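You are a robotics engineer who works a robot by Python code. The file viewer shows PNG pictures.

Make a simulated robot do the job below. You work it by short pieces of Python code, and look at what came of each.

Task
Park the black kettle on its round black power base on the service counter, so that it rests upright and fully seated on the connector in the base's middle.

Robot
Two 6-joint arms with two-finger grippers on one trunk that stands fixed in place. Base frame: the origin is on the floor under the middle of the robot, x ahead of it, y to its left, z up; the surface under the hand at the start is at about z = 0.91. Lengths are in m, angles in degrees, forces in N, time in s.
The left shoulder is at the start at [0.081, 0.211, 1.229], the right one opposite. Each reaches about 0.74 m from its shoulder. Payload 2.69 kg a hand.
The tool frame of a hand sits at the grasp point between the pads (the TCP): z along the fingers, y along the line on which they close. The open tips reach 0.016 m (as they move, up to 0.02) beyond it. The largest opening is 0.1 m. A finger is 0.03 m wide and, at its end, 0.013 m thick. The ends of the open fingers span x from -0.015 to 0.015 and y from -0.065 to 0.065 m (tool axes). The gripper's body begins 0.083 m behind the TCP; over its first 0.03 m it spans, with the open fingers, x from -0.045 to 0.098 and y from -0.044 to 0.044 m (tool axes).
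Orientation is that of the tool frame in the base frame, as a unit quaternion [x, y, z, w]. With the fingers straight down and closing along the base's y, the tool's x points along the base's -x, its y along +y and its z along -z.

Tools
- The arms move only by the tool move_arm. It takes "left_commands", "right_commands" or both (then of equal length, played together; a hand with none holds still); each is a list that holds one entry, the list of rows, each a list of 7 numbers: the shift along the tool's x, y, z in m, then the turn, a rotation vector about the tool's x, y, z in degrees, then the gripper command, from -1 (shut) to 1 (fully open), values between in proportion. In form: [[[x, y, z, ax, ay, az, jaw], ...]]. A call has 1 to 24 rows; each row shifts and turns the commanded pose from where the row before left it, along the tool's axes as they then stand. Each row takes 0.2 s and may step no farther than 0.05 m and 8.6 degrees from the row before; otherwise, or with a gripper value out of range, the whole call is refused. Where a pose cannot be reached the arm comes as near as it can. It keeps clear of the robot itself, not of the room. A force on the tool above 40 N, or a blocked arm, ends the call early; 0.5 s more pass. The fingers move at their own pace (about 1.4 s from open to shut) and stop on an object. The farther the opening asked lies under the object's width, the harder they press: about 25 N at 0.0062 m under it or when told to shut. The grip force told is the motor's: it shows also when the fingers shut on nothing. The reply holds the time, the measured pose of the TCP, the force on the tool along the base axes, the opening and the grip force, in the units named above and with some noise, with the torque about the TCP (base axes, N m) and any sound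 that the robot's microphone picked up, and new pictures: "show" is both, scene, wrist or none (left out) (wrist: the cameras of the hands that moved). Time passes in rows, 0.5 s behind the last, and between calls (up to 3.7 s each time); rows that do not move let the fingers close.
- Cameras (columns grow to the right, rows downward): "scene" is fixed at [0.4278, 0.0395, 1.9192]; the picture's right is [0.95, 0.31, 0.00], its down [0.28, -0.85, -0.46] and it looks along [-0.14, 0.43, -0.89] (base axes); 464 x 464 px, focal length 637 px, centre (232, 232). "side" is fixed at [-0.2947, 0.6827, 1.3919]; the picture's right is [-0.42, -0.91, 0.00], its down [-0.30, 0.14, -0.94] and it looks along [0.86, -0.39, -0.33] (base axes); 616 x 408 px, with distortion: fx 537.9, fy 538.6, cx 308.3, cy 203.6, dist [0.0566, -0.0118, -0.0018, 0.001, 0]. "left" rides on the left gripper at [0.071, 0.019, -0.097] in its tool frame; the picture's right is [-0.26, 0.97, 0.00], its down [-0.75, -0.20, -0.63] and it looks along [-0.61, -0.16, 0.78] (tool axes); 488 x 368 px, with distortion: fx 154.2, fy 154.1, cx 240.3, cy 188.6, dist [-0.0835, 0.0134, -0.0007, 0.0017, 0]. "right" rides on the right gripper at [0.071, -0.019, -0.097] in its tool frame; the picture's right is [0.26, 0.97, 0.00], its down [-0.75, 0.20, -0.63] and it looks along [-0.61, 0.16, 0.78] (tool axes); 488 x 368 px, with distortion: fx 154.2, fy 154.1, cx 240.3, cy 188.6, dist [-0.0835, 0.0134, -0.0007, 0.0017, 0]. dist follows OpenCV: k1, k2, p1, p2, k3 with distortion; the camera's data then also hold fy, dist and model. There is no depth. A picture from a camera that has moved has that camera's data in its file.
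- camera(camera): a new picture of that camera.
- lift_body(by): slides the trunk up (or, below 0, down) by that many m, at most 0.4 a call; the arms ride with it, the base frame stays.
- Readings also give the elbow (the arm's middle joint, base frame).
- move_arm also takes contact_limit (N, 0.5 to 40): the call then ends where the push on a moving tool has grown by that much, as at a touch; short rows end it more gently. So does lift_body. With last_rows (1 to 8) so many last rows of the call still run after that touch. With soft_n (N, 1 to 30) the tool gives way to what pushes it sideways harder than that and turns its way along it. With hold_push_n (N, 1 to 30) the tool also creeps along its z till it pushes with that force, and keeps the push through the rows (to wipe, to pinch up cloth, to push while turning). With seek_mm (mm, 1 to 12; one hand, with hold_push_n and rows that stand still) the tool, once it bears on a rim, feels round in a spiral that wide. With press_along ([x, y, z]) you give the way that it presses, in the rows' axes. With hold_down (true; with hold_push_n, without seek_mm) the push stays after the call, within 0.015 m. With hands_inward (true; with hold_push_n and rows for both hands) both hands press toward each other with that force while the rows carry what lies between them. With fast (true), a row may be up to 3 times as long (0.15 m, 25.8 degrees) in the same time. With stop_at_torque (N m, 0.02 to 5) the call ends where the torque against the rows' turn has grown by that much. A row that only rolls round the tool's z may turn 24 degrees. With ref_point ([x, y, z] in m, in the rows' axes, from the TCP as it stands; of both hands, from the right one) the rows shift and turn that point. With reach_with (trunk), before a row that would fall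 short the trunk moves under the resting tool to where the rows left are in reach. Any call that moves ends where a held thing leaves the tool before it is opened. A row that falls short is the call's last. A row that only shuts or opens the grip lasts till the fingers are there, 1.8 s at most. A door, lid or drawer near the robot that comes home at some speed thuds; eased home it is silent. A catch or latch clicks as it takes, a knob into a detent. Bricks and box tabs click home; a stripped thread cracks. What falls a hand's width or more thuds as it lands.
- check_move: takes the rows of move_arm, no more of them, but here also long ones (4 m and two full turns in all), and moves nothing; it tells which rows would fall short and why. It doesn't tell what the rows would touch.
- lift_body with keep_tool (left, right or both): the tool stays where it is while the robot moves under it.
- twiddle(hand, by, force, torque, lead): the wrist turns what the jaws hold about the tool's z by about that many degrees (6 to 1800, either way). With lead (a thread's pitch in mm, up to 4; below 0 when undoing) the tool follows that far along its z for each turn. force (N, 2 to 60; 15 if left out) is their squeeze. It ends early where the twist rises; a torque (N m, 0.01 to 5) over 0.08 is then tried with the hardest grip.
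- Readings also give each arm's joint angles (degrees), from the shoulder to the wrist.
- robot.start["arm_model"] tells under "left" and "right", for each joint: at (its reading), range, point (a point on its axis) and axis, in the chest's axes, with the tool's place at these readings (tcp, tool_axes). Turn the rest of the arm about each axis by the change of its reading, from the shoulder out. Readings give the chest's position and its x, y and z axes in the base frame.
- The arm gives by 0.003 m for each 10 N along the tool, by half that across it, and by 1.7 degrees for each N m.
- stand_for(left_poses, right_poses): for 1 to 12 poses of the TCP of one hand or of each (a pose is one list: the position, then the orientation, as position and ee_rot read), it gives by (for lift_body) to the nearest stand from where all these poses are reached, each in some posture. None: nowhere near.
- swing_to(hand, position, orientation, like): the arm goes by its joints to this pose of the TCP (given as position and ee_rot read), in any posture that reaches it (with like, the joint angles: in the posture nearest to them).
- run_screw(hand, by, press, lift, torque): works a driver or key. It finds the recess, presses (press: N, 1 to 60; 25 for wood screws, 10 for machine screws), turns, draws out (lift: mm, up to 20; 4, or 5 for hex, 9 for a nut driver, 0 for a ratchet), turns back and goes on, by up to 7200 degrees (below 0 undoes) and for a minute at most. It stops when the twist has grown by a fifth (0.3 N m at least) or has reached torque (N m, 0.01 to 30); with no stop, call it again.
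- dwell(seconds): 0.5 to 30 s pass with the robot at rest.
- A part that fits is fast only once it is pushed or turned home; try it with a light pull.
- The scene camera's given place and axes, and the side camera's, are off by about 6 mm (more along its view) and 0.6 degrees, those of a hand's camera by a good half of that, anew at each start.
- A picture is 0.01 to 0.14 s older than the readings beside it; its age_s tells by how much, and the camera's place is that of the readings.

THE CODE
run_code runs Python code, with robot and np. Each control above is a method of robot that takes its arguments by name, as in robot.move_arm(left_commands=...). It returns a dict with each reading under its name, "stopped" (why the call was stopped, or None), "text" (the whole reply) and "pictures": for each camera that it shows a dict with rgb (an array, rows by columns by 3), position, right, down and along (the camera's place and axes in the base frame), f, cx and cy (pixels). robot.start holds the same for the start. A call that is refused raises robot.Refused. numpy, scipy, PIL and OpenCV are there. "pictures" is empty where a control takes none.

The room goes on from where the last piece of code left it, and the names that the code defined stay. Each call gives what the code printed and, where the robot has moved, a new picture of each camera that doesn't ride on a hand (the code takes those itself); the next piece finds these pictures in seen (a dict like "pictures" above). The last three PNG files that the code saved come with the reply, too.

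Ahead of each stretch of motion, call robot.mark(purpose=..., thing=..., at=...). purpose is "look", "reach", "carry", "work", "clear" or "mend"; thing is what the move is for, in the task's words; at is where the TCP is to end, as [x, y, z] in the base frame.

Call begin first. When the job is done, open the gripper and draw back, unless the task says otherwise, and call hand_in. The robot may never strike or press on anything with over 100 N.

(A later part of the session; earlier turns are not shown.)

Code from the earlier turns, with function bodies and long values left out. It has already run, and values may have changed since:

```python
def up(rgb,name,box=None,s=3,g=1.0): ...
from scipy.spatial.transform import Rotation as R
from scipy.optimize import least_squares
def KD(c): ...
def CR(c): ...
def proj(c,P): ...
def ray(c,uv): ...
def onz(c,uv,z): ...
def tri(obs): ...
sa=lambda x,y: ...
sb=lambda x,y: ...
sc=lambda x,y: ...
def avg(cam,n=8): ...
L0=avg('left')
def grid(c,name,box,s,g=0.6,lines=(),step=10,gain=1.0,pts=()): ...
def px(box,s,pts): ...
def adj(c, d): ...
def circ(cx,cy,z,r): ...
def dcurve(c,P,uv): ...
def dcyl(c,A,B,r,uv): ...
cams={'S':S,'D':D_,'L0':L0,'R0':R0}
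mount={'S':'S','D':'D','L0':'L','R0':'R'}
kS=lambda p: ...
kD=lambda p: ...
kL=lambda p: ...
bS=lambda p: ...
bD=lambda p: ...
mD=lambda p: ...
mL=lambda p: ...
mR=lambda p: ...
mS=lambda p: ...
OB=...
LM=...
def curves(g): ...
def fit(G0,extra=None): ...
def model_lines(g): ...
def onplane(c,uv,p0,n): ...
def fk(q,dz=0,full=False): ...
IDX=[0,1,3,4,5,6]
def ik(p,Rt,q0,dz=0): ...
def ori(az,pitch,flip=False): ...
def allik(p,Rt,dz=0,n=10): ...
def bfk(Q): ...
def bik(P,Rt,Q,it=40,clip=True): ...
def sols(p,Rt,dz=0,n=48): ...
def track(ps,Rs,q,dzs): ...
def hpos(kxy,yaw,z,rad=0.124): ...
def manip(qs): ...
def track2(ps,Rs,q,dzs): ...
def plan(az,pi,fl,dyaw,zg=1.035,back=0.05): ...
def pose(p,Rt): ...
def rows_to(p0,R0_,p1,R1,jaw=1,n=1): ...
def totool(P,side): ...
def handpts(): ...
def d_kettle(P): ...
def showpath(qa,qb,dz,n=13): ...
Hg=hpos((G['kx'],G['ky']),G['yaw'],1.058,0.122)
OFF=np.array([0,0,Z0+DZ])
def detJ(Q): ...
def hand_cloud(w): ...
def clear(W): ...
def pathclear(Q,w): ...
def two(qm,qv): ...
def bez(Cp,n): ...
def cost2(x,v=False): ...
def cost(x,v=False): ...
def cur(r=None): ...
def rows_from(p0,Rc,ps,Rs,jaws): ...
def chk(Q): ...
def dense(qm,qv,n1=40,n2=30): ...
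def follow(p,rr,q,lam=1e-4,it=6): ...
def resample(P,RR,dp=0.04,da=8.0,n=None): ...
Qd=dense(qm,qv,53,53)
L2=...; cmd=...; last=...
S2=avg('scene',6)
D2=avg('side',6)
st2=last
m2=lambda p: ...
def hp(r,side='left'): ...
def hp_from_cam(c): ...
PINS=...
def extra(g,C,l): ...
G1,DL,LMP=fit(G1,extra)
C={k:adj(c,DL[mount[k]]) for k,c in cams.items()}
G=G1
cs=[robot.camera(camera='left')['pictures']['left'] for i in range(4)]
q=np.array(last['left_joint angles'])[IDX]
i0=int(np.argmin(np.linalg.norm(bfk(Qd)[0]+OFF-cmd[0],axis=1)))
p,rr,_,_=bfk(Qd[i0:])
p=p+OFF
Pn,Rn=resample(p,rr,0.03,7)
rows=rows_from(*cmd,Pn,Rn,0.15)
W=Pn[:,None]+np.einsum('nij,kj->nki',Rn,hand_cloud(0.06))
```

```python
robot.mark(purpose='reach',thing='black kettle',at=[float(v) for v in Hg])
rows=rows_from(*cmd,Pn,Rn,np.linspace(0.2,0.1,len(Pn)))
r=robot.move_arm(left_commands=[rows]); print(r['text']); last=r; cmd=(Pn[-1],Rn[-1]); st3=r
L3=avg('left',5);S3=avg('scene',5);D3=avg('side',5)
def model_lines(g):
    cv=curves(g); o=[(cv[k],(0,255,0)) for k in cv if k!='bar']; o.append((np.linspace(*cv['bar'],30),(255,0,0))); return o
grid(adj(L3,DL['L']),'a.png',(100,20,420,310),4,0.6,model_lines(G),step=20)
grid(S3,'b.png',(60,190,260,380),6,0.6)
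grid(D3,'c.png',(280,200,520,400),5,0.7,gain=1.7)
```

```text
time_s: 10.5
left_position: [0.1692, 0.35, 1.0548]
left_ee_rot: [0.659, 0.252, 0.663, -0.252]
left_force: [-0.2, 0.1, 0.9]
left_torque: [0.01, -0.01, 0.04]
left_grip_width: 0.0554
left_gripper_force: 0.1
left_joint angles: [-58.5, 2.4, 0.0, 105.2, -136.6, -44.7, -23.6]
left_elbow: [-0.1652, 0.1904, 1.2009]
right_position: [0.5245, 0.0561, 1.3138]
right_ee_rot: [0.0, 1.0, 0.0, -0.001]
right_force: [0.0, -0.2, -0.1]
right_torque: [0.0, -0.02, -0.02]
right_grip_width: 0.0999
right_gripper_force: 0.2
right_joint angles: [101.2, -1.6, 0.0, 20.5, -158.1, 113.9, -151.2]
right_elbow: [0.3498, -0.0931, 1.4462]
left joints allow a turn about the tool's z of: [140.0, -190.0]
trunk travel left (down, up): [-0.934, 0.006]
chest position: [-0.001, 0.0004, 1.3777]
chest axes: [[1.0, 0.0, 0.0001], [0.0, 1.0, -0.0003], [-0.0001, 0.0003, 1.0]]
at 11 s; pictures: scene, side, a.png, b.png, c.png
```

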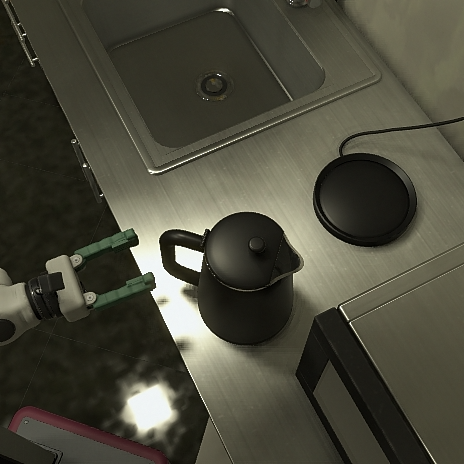

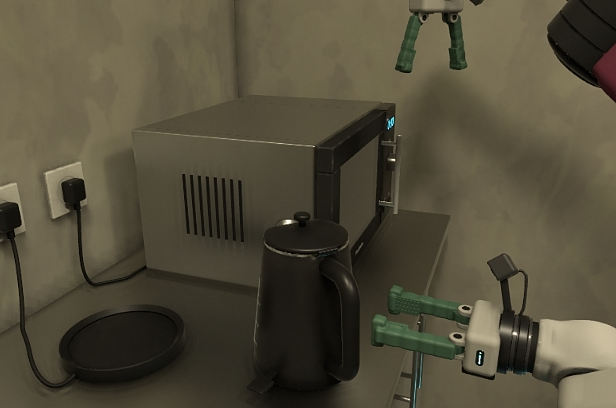

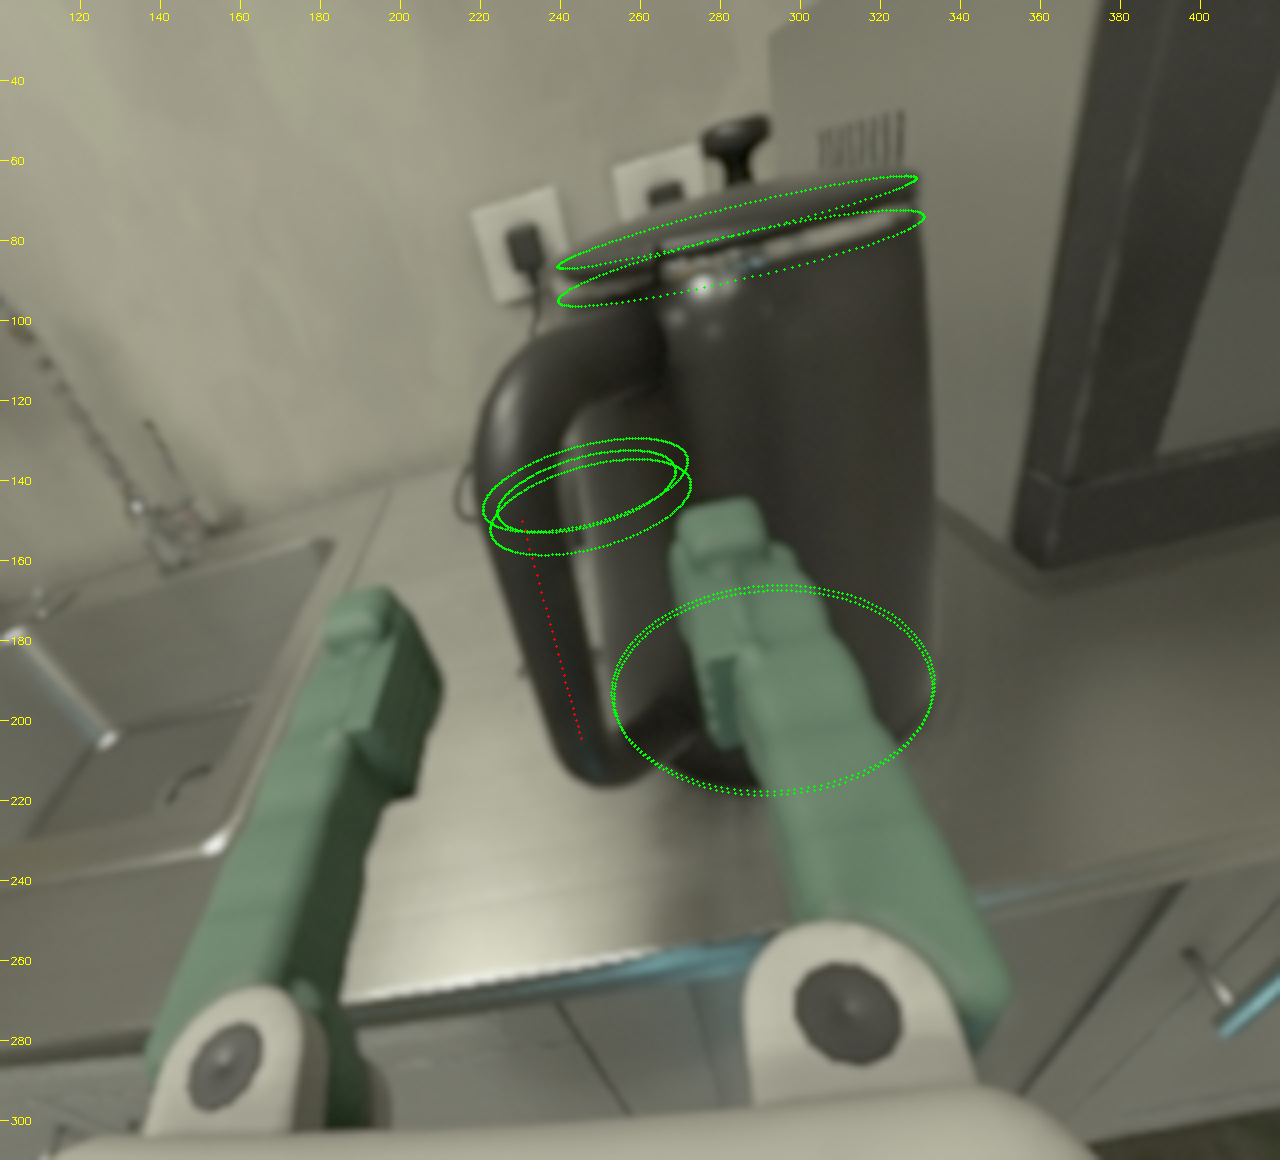

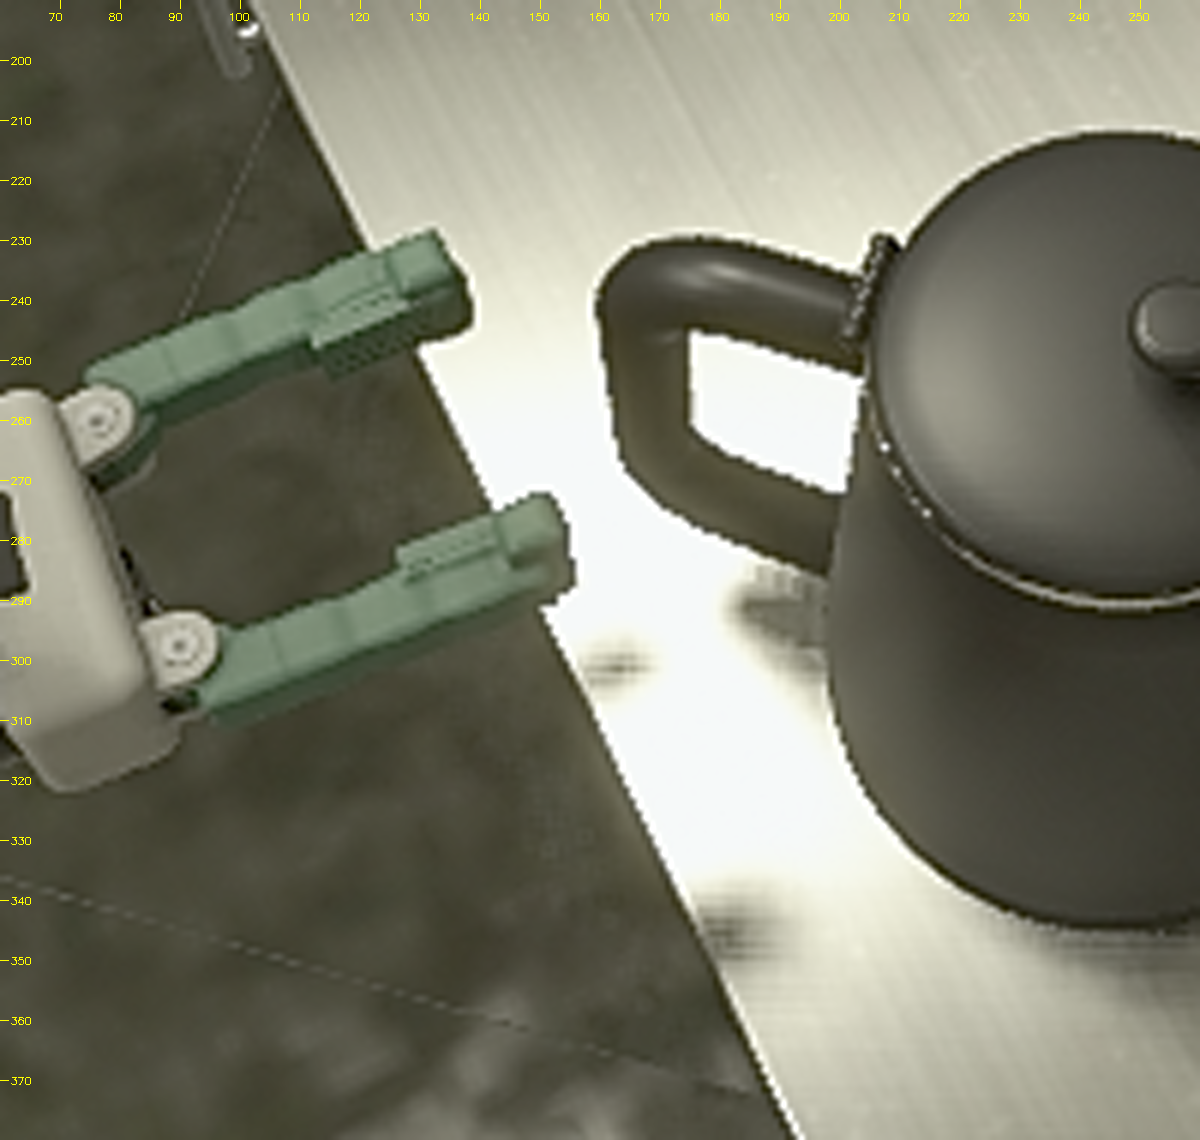

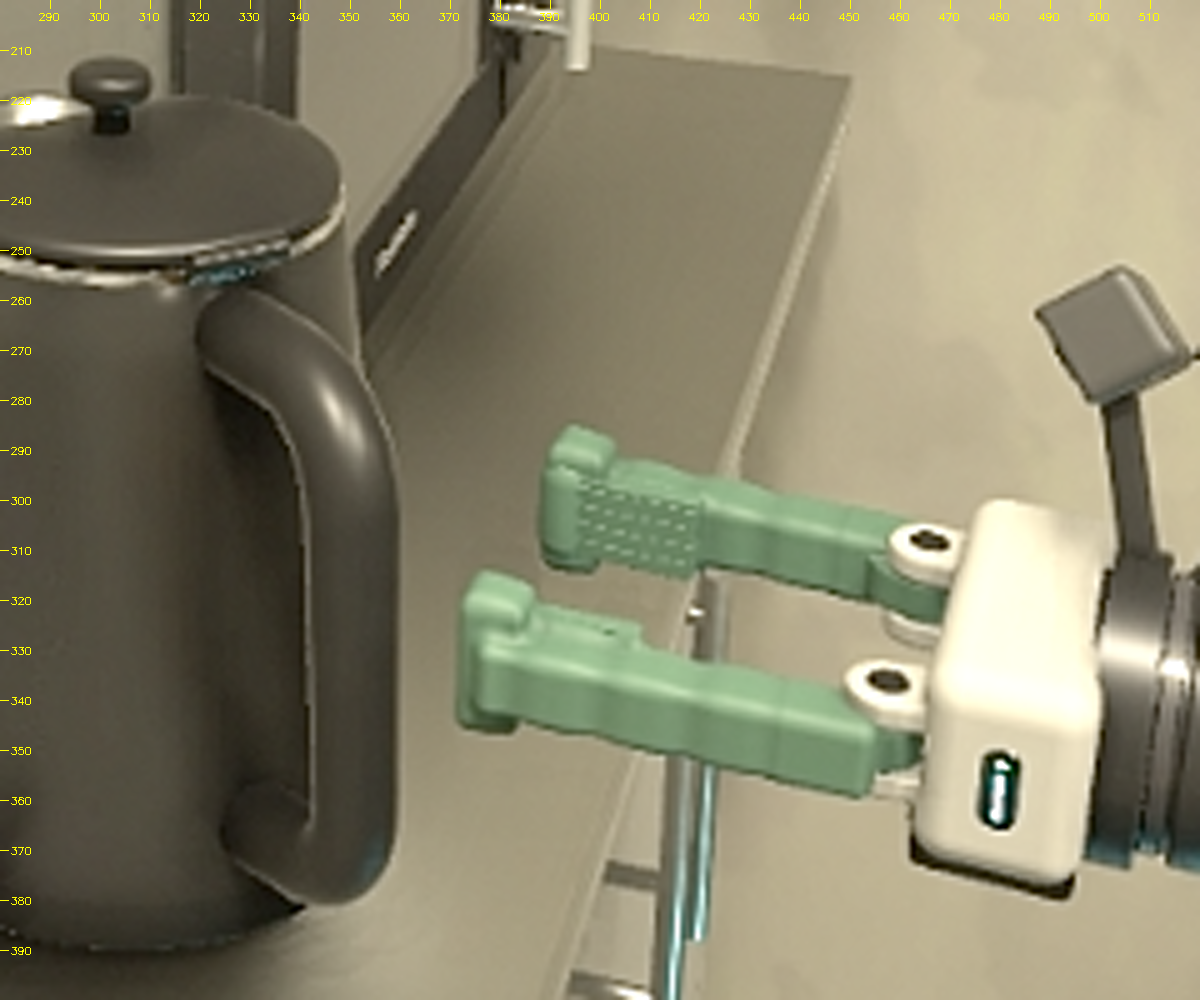

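```python
cams['L3']=L3; mount['L3']='L'
m3=lambda p:px((100,20),4,p); s3=lambda p:px((60,190),6,p); d3=lambda p:px((280,200),5,p)
PINS+=[('S',hp(st3),-1,s3((97,421))),('S',hp(st3),1,s3((180,646))),('D',hp(st3),-1,d3((887,681))),('D',hp(st3),1,d3((929,540))),('L3',hp(st3),-1,m3((226,1066))),('L3',hp(st3),1,m3((849,1014)))]
OB+=[('L3','bar',m3([(495,565),(520,655),(545,735),(575,570),(590,650),(600,705)]),.7),('L3','top',m3([(556,298),(620,303),(780,268),(860,243),(920,215)]),1.0)]
LM['door_bl'].append(('L3',m3((1043,570)))); LM['win_bl'].append(('L3',m3((1153,458)))); LM['sockTL'].append(('L3',m3((613,168))))
G,DL,LMP=fit(G,extra); C={k:adj(c,DL[mount[k]]) for k,c in cams.items()}
print(extra(G,C,LMP).round(1)); print('bar',hpos((G['kx'],G['ky']),G['yaw'],1.06,G['h1']))
uh=np.array([np.cos(np.radians(G['yaw'])),np.sin(np.radians(G['yaw'])),0]); kk=np.array([G['kx'],G['ky'],0]); nh=np.cross([0,0,1],uh)
p3,R3=hp(st3)
for nm,a,b in [('ear top +y',s3((530,520)),d3((580,437))),('ear top -y',s3((415,258)),d3((497,587))),('heel top -y',s3((312,345)),d3((641,622))),('heel top +y',s3((397,549)),d3((703,497)))]:
    P,e=tri([(C['S'],a[0]),(C['D'],b[0])]); print(nm,(P-p3)@R3,np.round(e,1).tolist())
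print('pad +y',(onplane(C['D'],d3([(580,477),(703,497),(695,577),(578,560),(545,470),(545,555)]),p3+R3[:,1]*.0277,R3[:,1])-p3)@R3)
grid(C['L3'],'a.png',(205,75,295,225),7,0.6,gain=2.0)
```

```text
S top [-0.5 -0.9 -0.   0.4  0.3  0.3  0.1]
S lid [-0.1 -0.3  0.1  0.3  0.3 -0.2 -0.1]
S bulge [ 0.  -0.  -0.1  0.2  0.1  0.1 -0.1 -0.  -0.3 -0.2 -0.1]
S bar [ 0.  -0.5  0.2 -0.4]
D top [-0.7 -0.3  0.1  0.  -0.5 -0.5  0.1]
D lid [ 0.3 -1.6  0.5  0.1  0.4]
D foot [ 0.4 -0.1  0.   0.3  0.  -0.5]
D bulge [0.6 1.2]
D bar [ 0.4  0.4 -0.   0.7  0.5 -0. ]
L0 bar [-0.1  0.2  0.5 -0.9]
L0 bulge [-0.5 -0.3 -0.5 -0.3  0.3]
L0 top [0.2 1.5 1.3 0.5 0.3 0.5]
S brim [-0.5 -0.1  0.2  0.1  0.2  0.5  0.5  0.2  0.3  0.3 -0.2  0.6  0.6  0.3]
S bin [-0.2  0.2  0.1  0.1 -0.1 -0.2  0.  -0.4 -0.5 -0.6 -0.2  0.   0.7  0.6
 -0.2]
S bbot [ 0.  -0.3 -0.2 -0.1  0.3  0.9]
D brim [-0.  -0.3 -0.5  0.  -0.2 -0.2  0.   0.   0.3 -1.9 -0.2 -0.  -0.1 -0.4
  0.1]
D bin [ 0.3  0.6 -0.1 -0.2 -0.3  0.   0.2  0.2]
D bbot [-0.2 -0.2  0.1 -0.1  0.5  1.4]
L0 brim [-0.6 -0.2 -0.8 -0.8 -0.6 -0.7  0.1]
L0 bbot [-1.3 -0.9 -0.6 -0.6 -0. ]
L2 brim [ 0.2  0.1 -0.1 -0.8]
L3 bar [-0.6 -0.1 -0.2  0.3 -0.4 -1. ]
L3 top [ 0.1  0.6  0.2 -0.4 -0.3]
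door_bl L0 [-1.3  0.1]
win_tl S [1.8 0.6]
{'kx': (0.3301, 0.0015), 'ky': (0.3984, 0.0008), 'yaw': (182.2092, 0.2592), 'rt': (0.06, 0.0005), 'zt': (1.0994, 0.0013), 'rl': (0.0575, 0.0009), 'zl': (1.1099, 0.0022), 'rb': (0.0791, 0.0006), 'zb': (0.9124, 0.0031), 'rf': (0.0784, 0.0013), 'z0': (0.9088, 0.002), 'h1': (0.1227, 0.0008), 'h2': (0.1279, 0.0008), 'hr': (0.0109, 0.0002), 'bx': (0.4739, 0.0022), 'by': (0.643, 0.0015), 'bro': (0.0903, 0.0004), 'bzr': (0.9296, 0.0018), 'bri': (0.0792, 0.0004), 'bzi': (0.9224, 0.0019), 'brb': (0.0902, 0.0007), 'px': (0.0107, 0.0014), 'py': (0.0324, 0.0004), 'pz': (-0.0742, 0.001)}
{'S': array([ 0.0037,  0.0095,  0.0052, -0.3752, -0.3856,  0.1107]), 'D': array([ 0.0025, -0.0006, -0.0106,  0.0827, -0.1522, -0.0125]), 'L': array([ 0.0031, -0.0014, -0.0011, -0.0548,  0.0491, -0.375 ]), 'R': array([-0.0041, -0.003 , -0.001 ,  0.1456,  0.1819, -0.1306])}
{'knob': array([0.3431, 0.3985, 1.1332]), 'door_tl': array([0.4433, 0.2991, 1.1962]), 'door_bl': array([0.4426, 0.2993, 0.926 ]), 'body_tl': array([0.468 , 0.3202, 1.1962]), 'win_tl': array([0.4768, 0.2684, 1.1517]), 'win_bl': array([0.4746, 0.2692, 0.9744]), 'win_tr': array([0.6675, 0.0787, 1.1522]), 'logo': array([0.57  , 0.1698, 0.9464]), 'ccorner': array([ 0.7287, -0.19  ,  0.9088]), 'hbot': array([0.6584, 0.0254, 0.9709]), 'lever': array([0.2697, 0.4932, 0.9291]), 'sockTR': array([0.7471, 0.6637, 1.1413]), 'sockTL': array([0.6865, 0.7193, 1.1431]), 'sockBL': array([0.6875, 0.7204, 1.0582]), 'mwback': array([0.7192, 0.5699, 1.1953]), 'mwtr': array([ 0.7904, -0.045 ,  1.1944])}
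[ 0.9  0.9  0.4  1.4  0.1  0.1  1.1  0.7  1.3 -1.1  1.4 -1.2  0.3 -0.4
  0.5  0.2 -1.3  0.2  0.4  0.1 -0.5 -1.4 -0.9 -0.2 -0.1 -0.7  0.6 -0.5
 -1.1  0.1 -1.   0.6]
bar [0.2075 0.3936 1.06  ]
ear top +y [0.0155 0.0382 0.0129] [[-0.0, 0.0], [-0.0, -0.0]]
ear top -y [ 0.0154 -0.039   0.0114] [[0.2, -0.1], [0.3, 0.1]]
heel top -y [ 0.0092 -0.03   -0.0198] [[0.1, -0.0], [0.1, 0.0]]
heel top +y [ 0.0103  0.0302 -0.0195] [[-0.5, 0.3], [-0.7, -0.1]]
pad +y [[ 0.0101  0.0277  0.0098]
 [ 0.0117  0.0277 -0.0208]
 [-0.0108  0.0277 -0.0204]
 [-0.0133  0.0277  0.0091]
 [ 0.0101  0.0277  0.0188]
 [-0.0139  0.0277  0.0176]]
at 11 s; pictures: a.png
```

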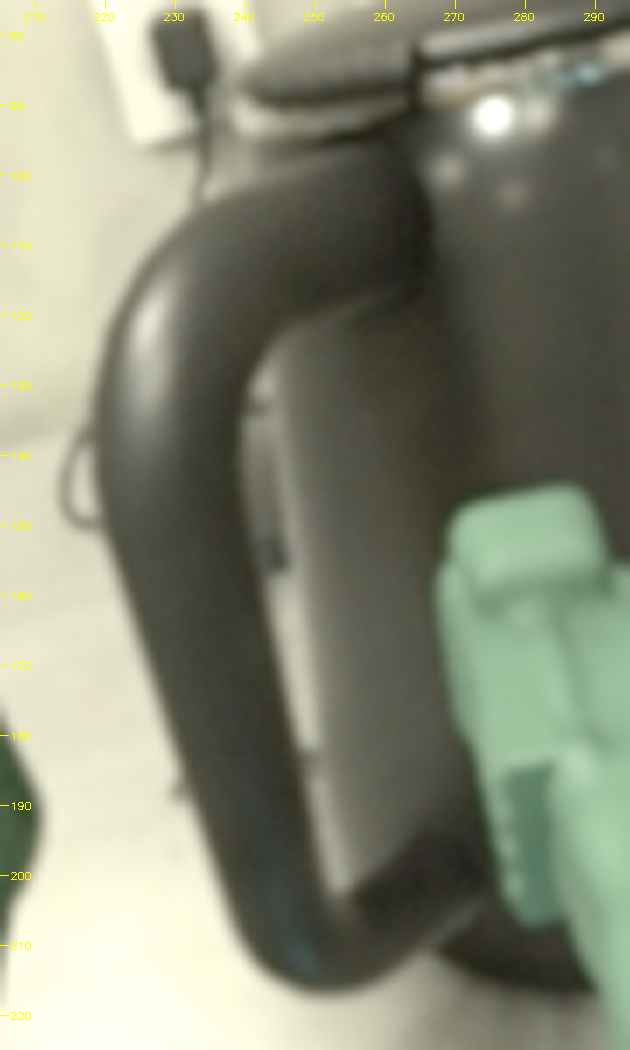

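```python
from scipy.interpolate import CubicSpline
h3=lambda p:px((205,75),7,p)
HO=[('L3',h3([(340,150),(260,185),(195,215),(145,265),(110,330),(97,410),(103,510),(135,620),(180,750),(390,290),(330,310),(285,328),(255,365),(240,430),(243,500),(265,610),(295,740)])),
('D',kD([(580,352),(640,385),(700,450),(735,530),(750,620),(750,800),(520,440),(570,475),(605,505),(630,570),(637,640),(640,800)])),
('S',kS([(350,250),(260,217),(180,206),(110,228),(70,275),(370,365),(270,340),(180,316),(70,320),(87,440),(175,335),(176,420)]))]
K0=np.array([(0.055,1.086),(0.08,1.089),(0.1,1.088),(0.114,1.080),(0.121,1.064),(0.124,1.04),(0.126,1.01),(0.128,.975)])
tt=np.r_[0,np.cumsum(np.linalg.norm(np.diff(K0,axis=0),axis=1))]; TN=CubicSpline(tt,K0)(tt,1); NN=np.c_[-TN[:,1],TN[:,0]]; NN/=np.linalg.norm(NN,axis=1)[:,None]
def hline(x):
    c2=CubicSpline(tt,K0+NN*x[:8,None])(np.linspace(0,tt[-1],200)); return c2,kk+c2[:,:1]*uh+np.c_[0*c2,c2[:,1]]
def hres(x):
    c2,P=hline(x); o=[x[:8]/0.004]
    for c,uv in HO:
        d=ray(C[c],uv); V=P-C[c]['position']; dist=np.linalg.norm(np.cross(V[None],d[:,None]),axis=2).min(1); o.append((dist-x[8])/0.0007)
    return np.concatenate(o)
s=least_squares(hres,np.r_[np.zeros(8),.011],x_scale=0.001); c2,HC=hline(s.x); hr=s.x[8]; print(hr,s.fun.round(1)); print(c2[::10].round(4).tolist())
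# finger model at parallel opening 0.058, pivot (0.031,-0.075)
def finger(sg,ang):
    pad=[(x,.029,z) for x in np.linspace(-.011,.011,7) for z in np.linspace(-.02,.019,14)]
    ear=[(x,y,z) for x in(-.015,.015) for y in np.linspace(.032,.043,5) for z in np.linspace(.009,.018,4)]
    top=[(x,y,z) for x in(-.011,.011) for y in np.linspace(.032,.046,5) for z in np.linspace(-.04,.018,12)]
    o=[]
    for P in (pad,ear,top):
        P=np.array(P); y=P[:,1]-.031; z=P[:,2]+.075; c_,s_=np.cos(ang),np.sin(ang)
        o.append(np.c_[P[:,0],sg*(.031+y*c_-z*s_),-.075+y*s_+z*c_])
    return o
def gap(P,p,Rt): 
    W=p+P@Rt.T; d=np.linalg.norm(W[:,None]-HC[None],axis=2).min(1)-hr; i=d.argmin(); return d[i],P[i]
for deep in (0.0,0.005):
  for zg in (1.05,1.054,1.058,1.061,1.064):
    Rg=ori(50,0,True); i=np.abs(c2[:,1]-zg).argmin(); pg=HC[i]+Rg[:,2]*deep; pg[2]=zg; o=[]
    for sg_ in (1,-1):
        for ang in np.radians(np.arange(0,20,.1)):
            f=finger(sg_,ang); g=[gap(P,pg,Rg) for P in f]
            if min(a[0] for a in g)<0: break
        o.append((round(float(np.degrees(ang)),1),[round(float(a[0])*1000,1) for a in g],g[0][1].round(3).tolist()))
    print(deep,zg,pg,o)
```

```text
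0.010883835569333101 [ 0.7 -0.4  0.2  0.1  0.3 -0.1 -0.  -0.3  0.9 -0.  -0.5 -0.1  0.7  0.1
 -0.3 -0.9 -1.7 -0.8 -2.3 -1.2 -1.  -0.8 -0.5 -1.  -0.9 -1.   0.2 -0.3
  0.7  1.2  1.2  1.8  2.4  1.7  0.8  1.   0.4 -0.2  0.6  0.3 -1.   0.1
  0.1  1.7  1.  -0.2 -0.9 -0.2 -0.8]
[[0.0549, 1.0888], [0.0632, 1.0859], [0.0717, 1.086], [0.0803, 1.0875], [0.0889, 1.0891], [0.0973, 1.0894], [0.1055, 1.087], [0.1127, 1.0819], [0.118, 1.075], [0.1213, 1.067], [0.1229, 1.0586], [0.1234, 1.0501], [0.1235, 1.0416], [0.1238, 1.0331], [0.1245, 1.0247], [0.1252, 1.0163], [0.1261, 1.0079], [0.1268, 0.9995], [0.1272, 0.9911], [0.1272, 0.9826]]
0.0 1.05 [0.2067 0.3936 1.05  ] [(12.8, [-0.0, 2.2, 3.0], [0.011, 0.011, 0.005]), (13.3, [-0.0, 3.5, 3.2], [-0.011, -0.011, 0.001])]
0.0 1.054 [0.2069 0.3936 1.054 ] [(12.3, [-0.1, 1.5, 2.8], [0.011, 0.012, 0.005]), (13.3, [-0.1, 3.5, 3.1], [-0.011, -0.011, 0.001])]
0.0 1.058 [0.2071 0.3936 1.058 ] [(11.5, [-0.1, 0.6, 2.6], [0.011, 0.013, 0.005]), (13.2, [-0.1, 3.6, 3.1], [-0.011, -0.011, 0.001])]
0.0 1.061 [0.2076 0.3936 1.061 ] [(10.6, [0.1, -0.1, 2.6], [0.011, 0.014, 0.005]), (13.0, [-0.0, 3.7, 3.1], [-0.011, -0.011, 0.002])]
0.0 1.064 [0.208  0.3937 1.064 ] [(4.9, [3.7, -0.0, 3.9], [0.011, 0.021, 0.018]), (12.9, [-0.1, 3.7, 3.0], [-0.011, -0.011, 0.002])]
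0.005 1.05 [0.2099 0.3974 1.05  ] [(13.6, [-0.1, 3.9, 3.0], [0.011, 0.011, -0.002]), (14.2, [-0.1, 5.4, 3.0], [-0.011, -0.01, -0.002])]
0.005 1.054 [0.2101 0.3974 1.054 ] [(13.1, [-0.1, 2.8, 2.8], [0.011, 0.012, -0.001]), (14.2, [-0.1, 5.4, 3.0], [-0.011, -0.01, -0.002])]
0.005 1.058 [0.2103 0.3975 1.058 ] [(12.2, [-0.0, 1.4, 2.7], [0.011, 0.013, -0.001]), (14.1, [-0.1, 5.5, 3.0], [-0.011, -0.011, -0.002])]
0.005 1.061 [0.2108 0.3975 1.061 ] [(11.4, [-0.1, 0.1, 2.5], [0.011, 0.013, 0.002]), (14.0, [-0.1, 5.6, 3.0], [-0.011, -0.011, -0.002])]
0.005 1.064 [0.2112 0.3975 1.064 ] [(0.0, [2.3, -1.0, 2.7], [0.011, 0.029, 0.019]), (13.8, [-0.1, 5.9, 3.1], [-0.011, -0.012, -0.005])]
at 11 s; pictures: none, as the robot has not moved
```

```python
Rg=ori(50,0,True); pg=np.array([0.2075,0.3936,1.060])+0.003*Rg[:,2]
P=[cmd[0]+(pg-cmd[0])*s_+[0,0,dz_] for s_,dz_ in((0.3,-0.001),(0.62,-0.002),(0.87,-0.002),(1,0))]
RR=[ori(a,0,True) for a in (45,48,49.5,50)]
rows=rows_from(*cmd,P,RR,[0.05,0.0,-0.1,-0.15])
ck=robot.check_move(left_commands=[rows])['text']; print(ck)
if 'every row' in ck:
    robot.mark(purpose='reach',thing='black kettle',at=[float(v) for v in pg])
    r=robot.move_arm(left_commands=[rows]); print(r['text']); last=r; cmd=(P[-1],RR[-1]); st4=r
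    L4=avg('left',4);S4=avg('scene',4);D4=avg('side',4)
    grid(adj(L4,DL['L']),'a.png',(140,40,380,290),4.5,0.6,[(HC[::4],(255,0,0))],step=20,gain=1.4)
    grid(S4,'b.png',(100,200,240,320),8,0.6)
    grid(D4,'c.png',(290,230,450,380),7,0.7,gain=1.7)
```

```text
every row is in reach
time_s: 11.8
left_position: [0.2101, 0.3971, 1.0585]
left_ee_rot: [0.642, 0.298, 0.641, -0.297]
left_force: [0.2, -0.2, 0.0]
left_torque: [-0.02, 0.0, 0.01]
left_grip_width: 0.0423
left_gripper_force: 0.0
left_joint angles: [-47.8, 5.2, 0.0, 104.1, -115.7, -45.8, -43.6]
left_elbow: [-0.1334, 0.2145, 1.1652]
right_position: [0.5247, 0.0559, 1.3137]
right_ee_rot: [0.0, 1.0, 0.0, -0.001]
right_force: [0.7, -0.4, 0.2]
right_torque: [-0.01, 0.02, 0.0]
right_grip_width: 0.0999
right_gripper_force: 0.0
right_joint angles: [101.2, -1.6, 0.0, 20.5, -158.1, 113.9, -151.2]
right_elbow: [0.3498, -0.0931, 1.4462]
left joints allow a turn about the tool's z of: [120.0, -210.0]
trunk travel left (down, up): [-0.934, 0.006]
chest position: [-0.0008, 0.0002, 1.3777]
chest axes: [[1.0, 0.0, -0.0001], [0.0, 1.0, -0.0002], [0.0001, 0.0002, 1.0]]
at 12 s; pictures: scene, side, a.png, b.png, c.png
```

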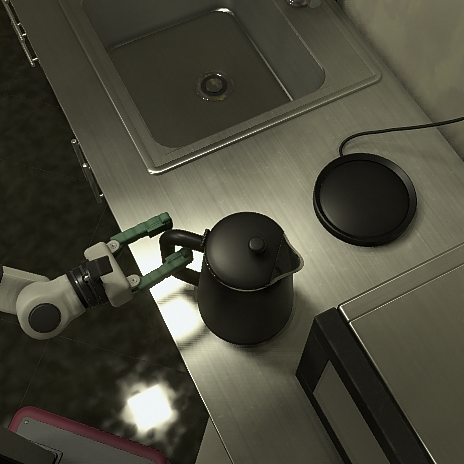

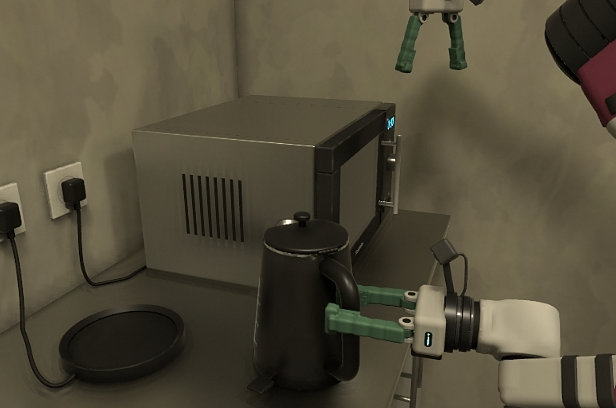

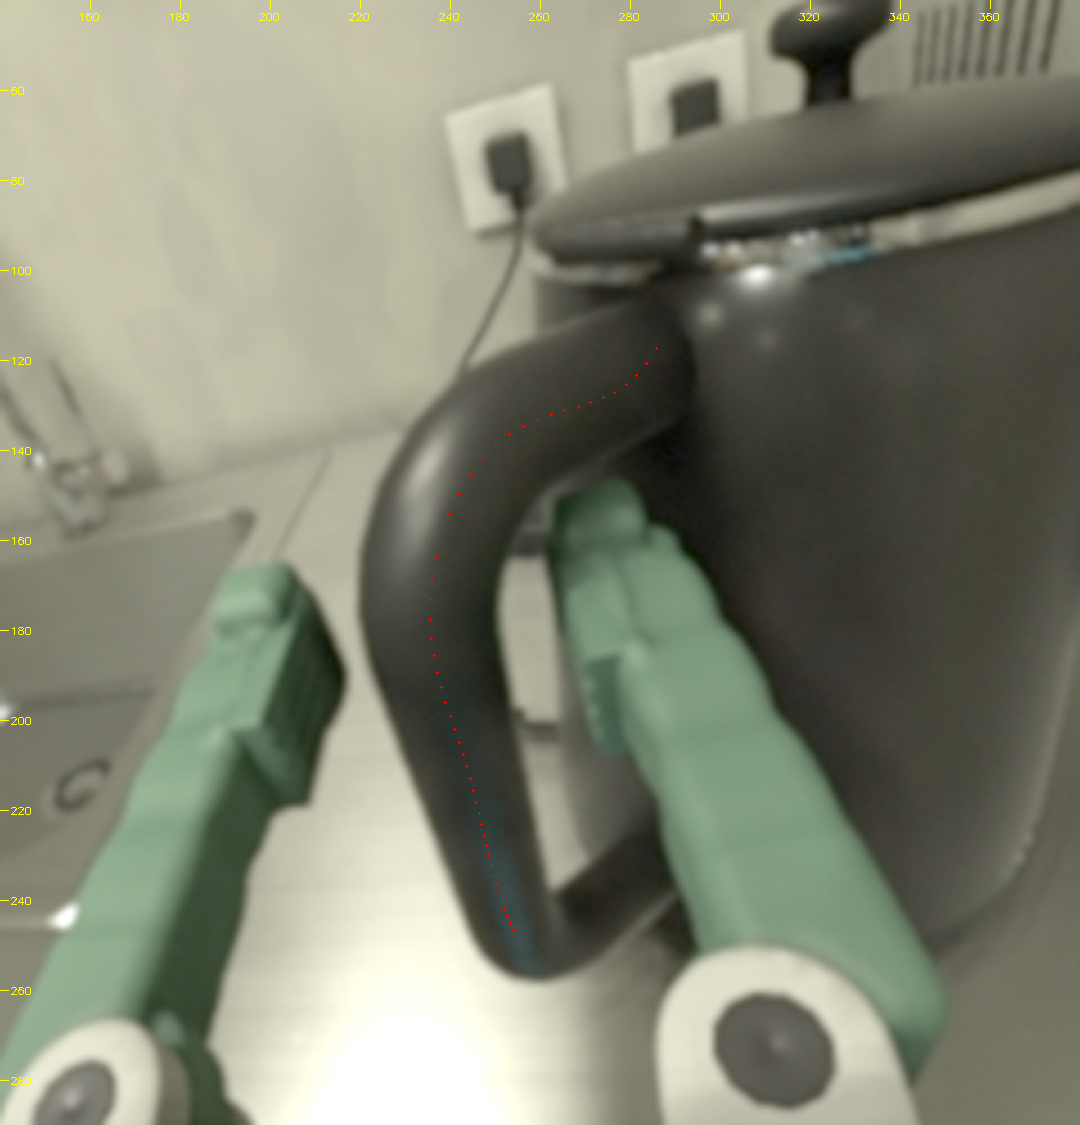

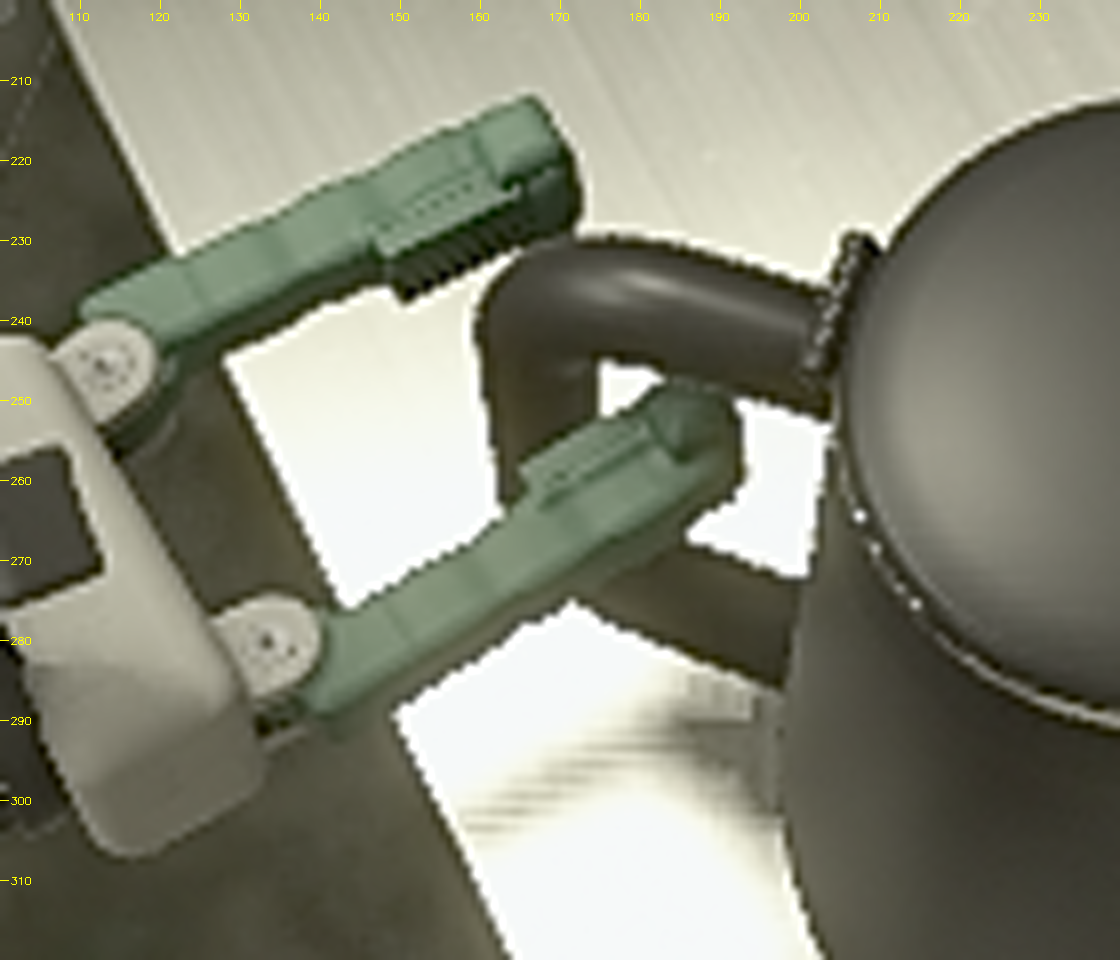

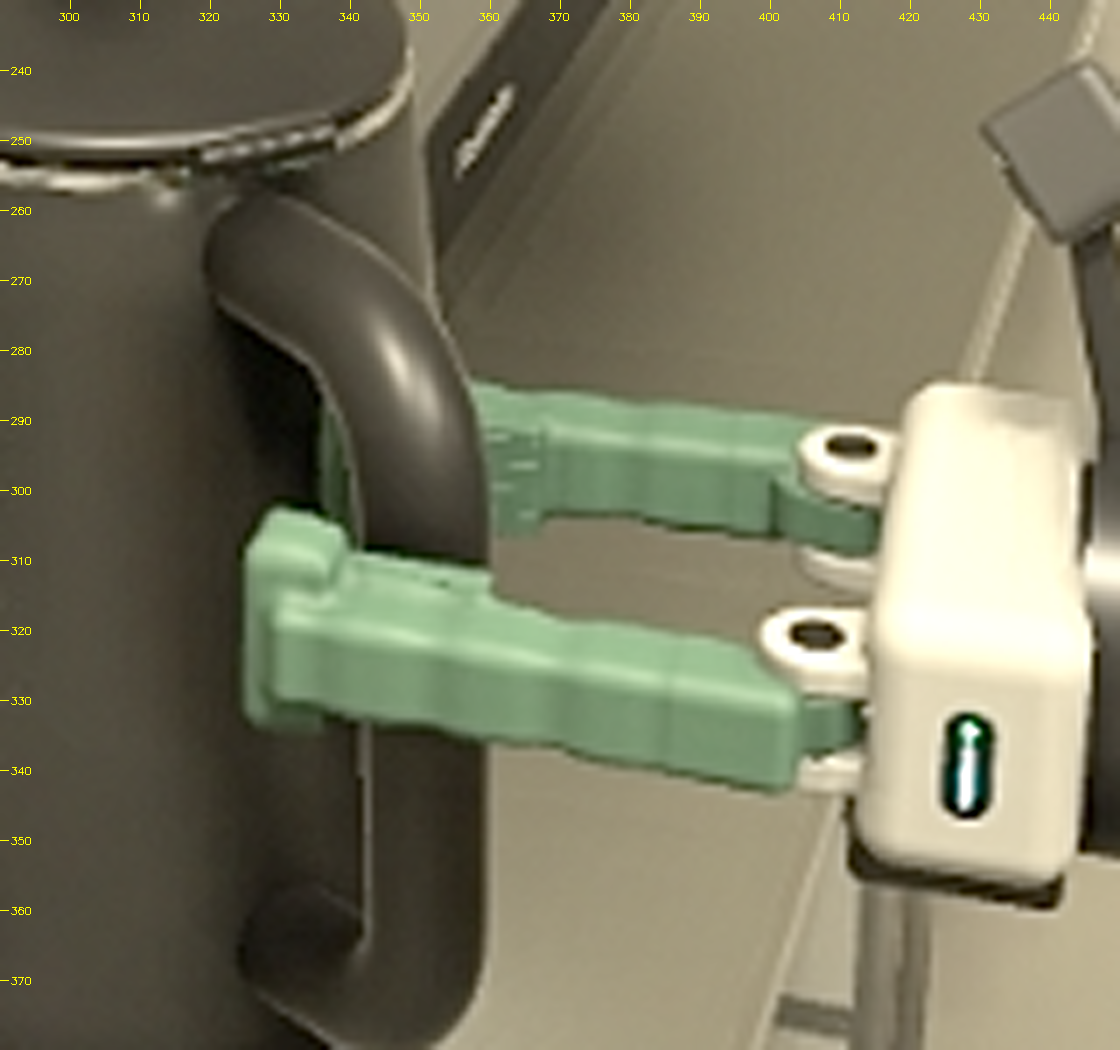

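```python
def go(P,RR,jaws,**kw):
    global last,cmd
    rows=rows_from(*cmd,P,RR,jaws)
    r=robot.move_arm(left_commands=[rows],**kw); last=r
    cmd=(np.array(P[-1]),RR[-1]) if not r['stopped'] else hp(r)
    print({k:r[k] for k in r if k.startswith('left') or k in('stopped','time_s')}); 
    for l in r['text'].split('\n'):
        if not l.startswith(('left','right','chest','trunk','time')): print(l)
    return r
robot.mark(purpose='reach',thing='black kettle',at=[float(v) for v in pg])
pg2=pg+[0,0,0.002]
r=go([pg2,pg2,pg2],[Rg]*3,-1); st5=r
L5=avg('left',3);S5=avg('scene',3);D5=avg('side',3)
if 0.015<r['left_grip_width']<0.032:
    pdest=pg2+[G['bx']-G['kx'],G['by']-G['ky'],G['bzi']-G['z0']]
    robot.mark(purpose='carry',thing='black kettle',at=[float(v) for v in pdest])
    u_=np.array([G['bx']-G['kx'],G['by']-G['ky'],0]); u_/=np.linalg.norm(u_)
    r=go([pg2+[0,0,h]+u_*a for h,a in((.005,0),(.014,0),(.025,.001),(.035,.004),(.042,.008))],[Rg]*5,-1); st6=r
    L6=avg('left',4);S6=avg('scene',4);D6=avg('side',4)
    grid(L6,'a.png',(140,20,440,300),4,0.6,step=20,gain=1.4)
    grid(S6,'b.png',(130,160,330,360),6,0.55)
    grid(D6,'c.png',(210,160,420,408),5,0.7,gain=1.8)
```

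```text
{'stopped': None, 'time_s': 12.6, 'left_position': [0.2101, 0.3959, 1.0604], 'left_ee_rot': [0.642, 0.297, 0.64, -0.299], 'left_force': [1.3, -0.9, 0.0], 'left_mean force': [0.12, -0.5, 0.03], 'left_torque': [0.2, 0.25, 0.0], 'left_grip_width': 0.0179, 'left_gripper_force': 19.3, 'left_joint angles': [-48.0, 5.0, 0.0, 104.8, -115.4, -45.4, -44.6], 'left_elbow': [-0.1336, 0.2129, 1.1657], "left joints allow a turn about the tool's z of": [120.0, -210.0]}
{'stopped': None, 'time_s': 14.1, 'left_position': [0.2152, 0.4036, 1.1048], 'left_ee_rot': [0.644, 0.297, 0.639, -0.299], 'left_force': [-0.2, 0.1, -7.9], 'left_torque': [0.02, 0.23, -0.08], 'left_grip_width': 0.0113, 'left_gripper_force': 24.7, 'left_joint angles': [-50.2, 5.9, 0.0, 115.3, -106.3, -42.2, -55.8], 'left_elbow': [-0.1463, 0.2144, 1.1747], "left joints allow a turn about the tool's z of": [110.0, -220.0]}
at 14 s; pictures: scene, side, a.png, b.png, c.png
```

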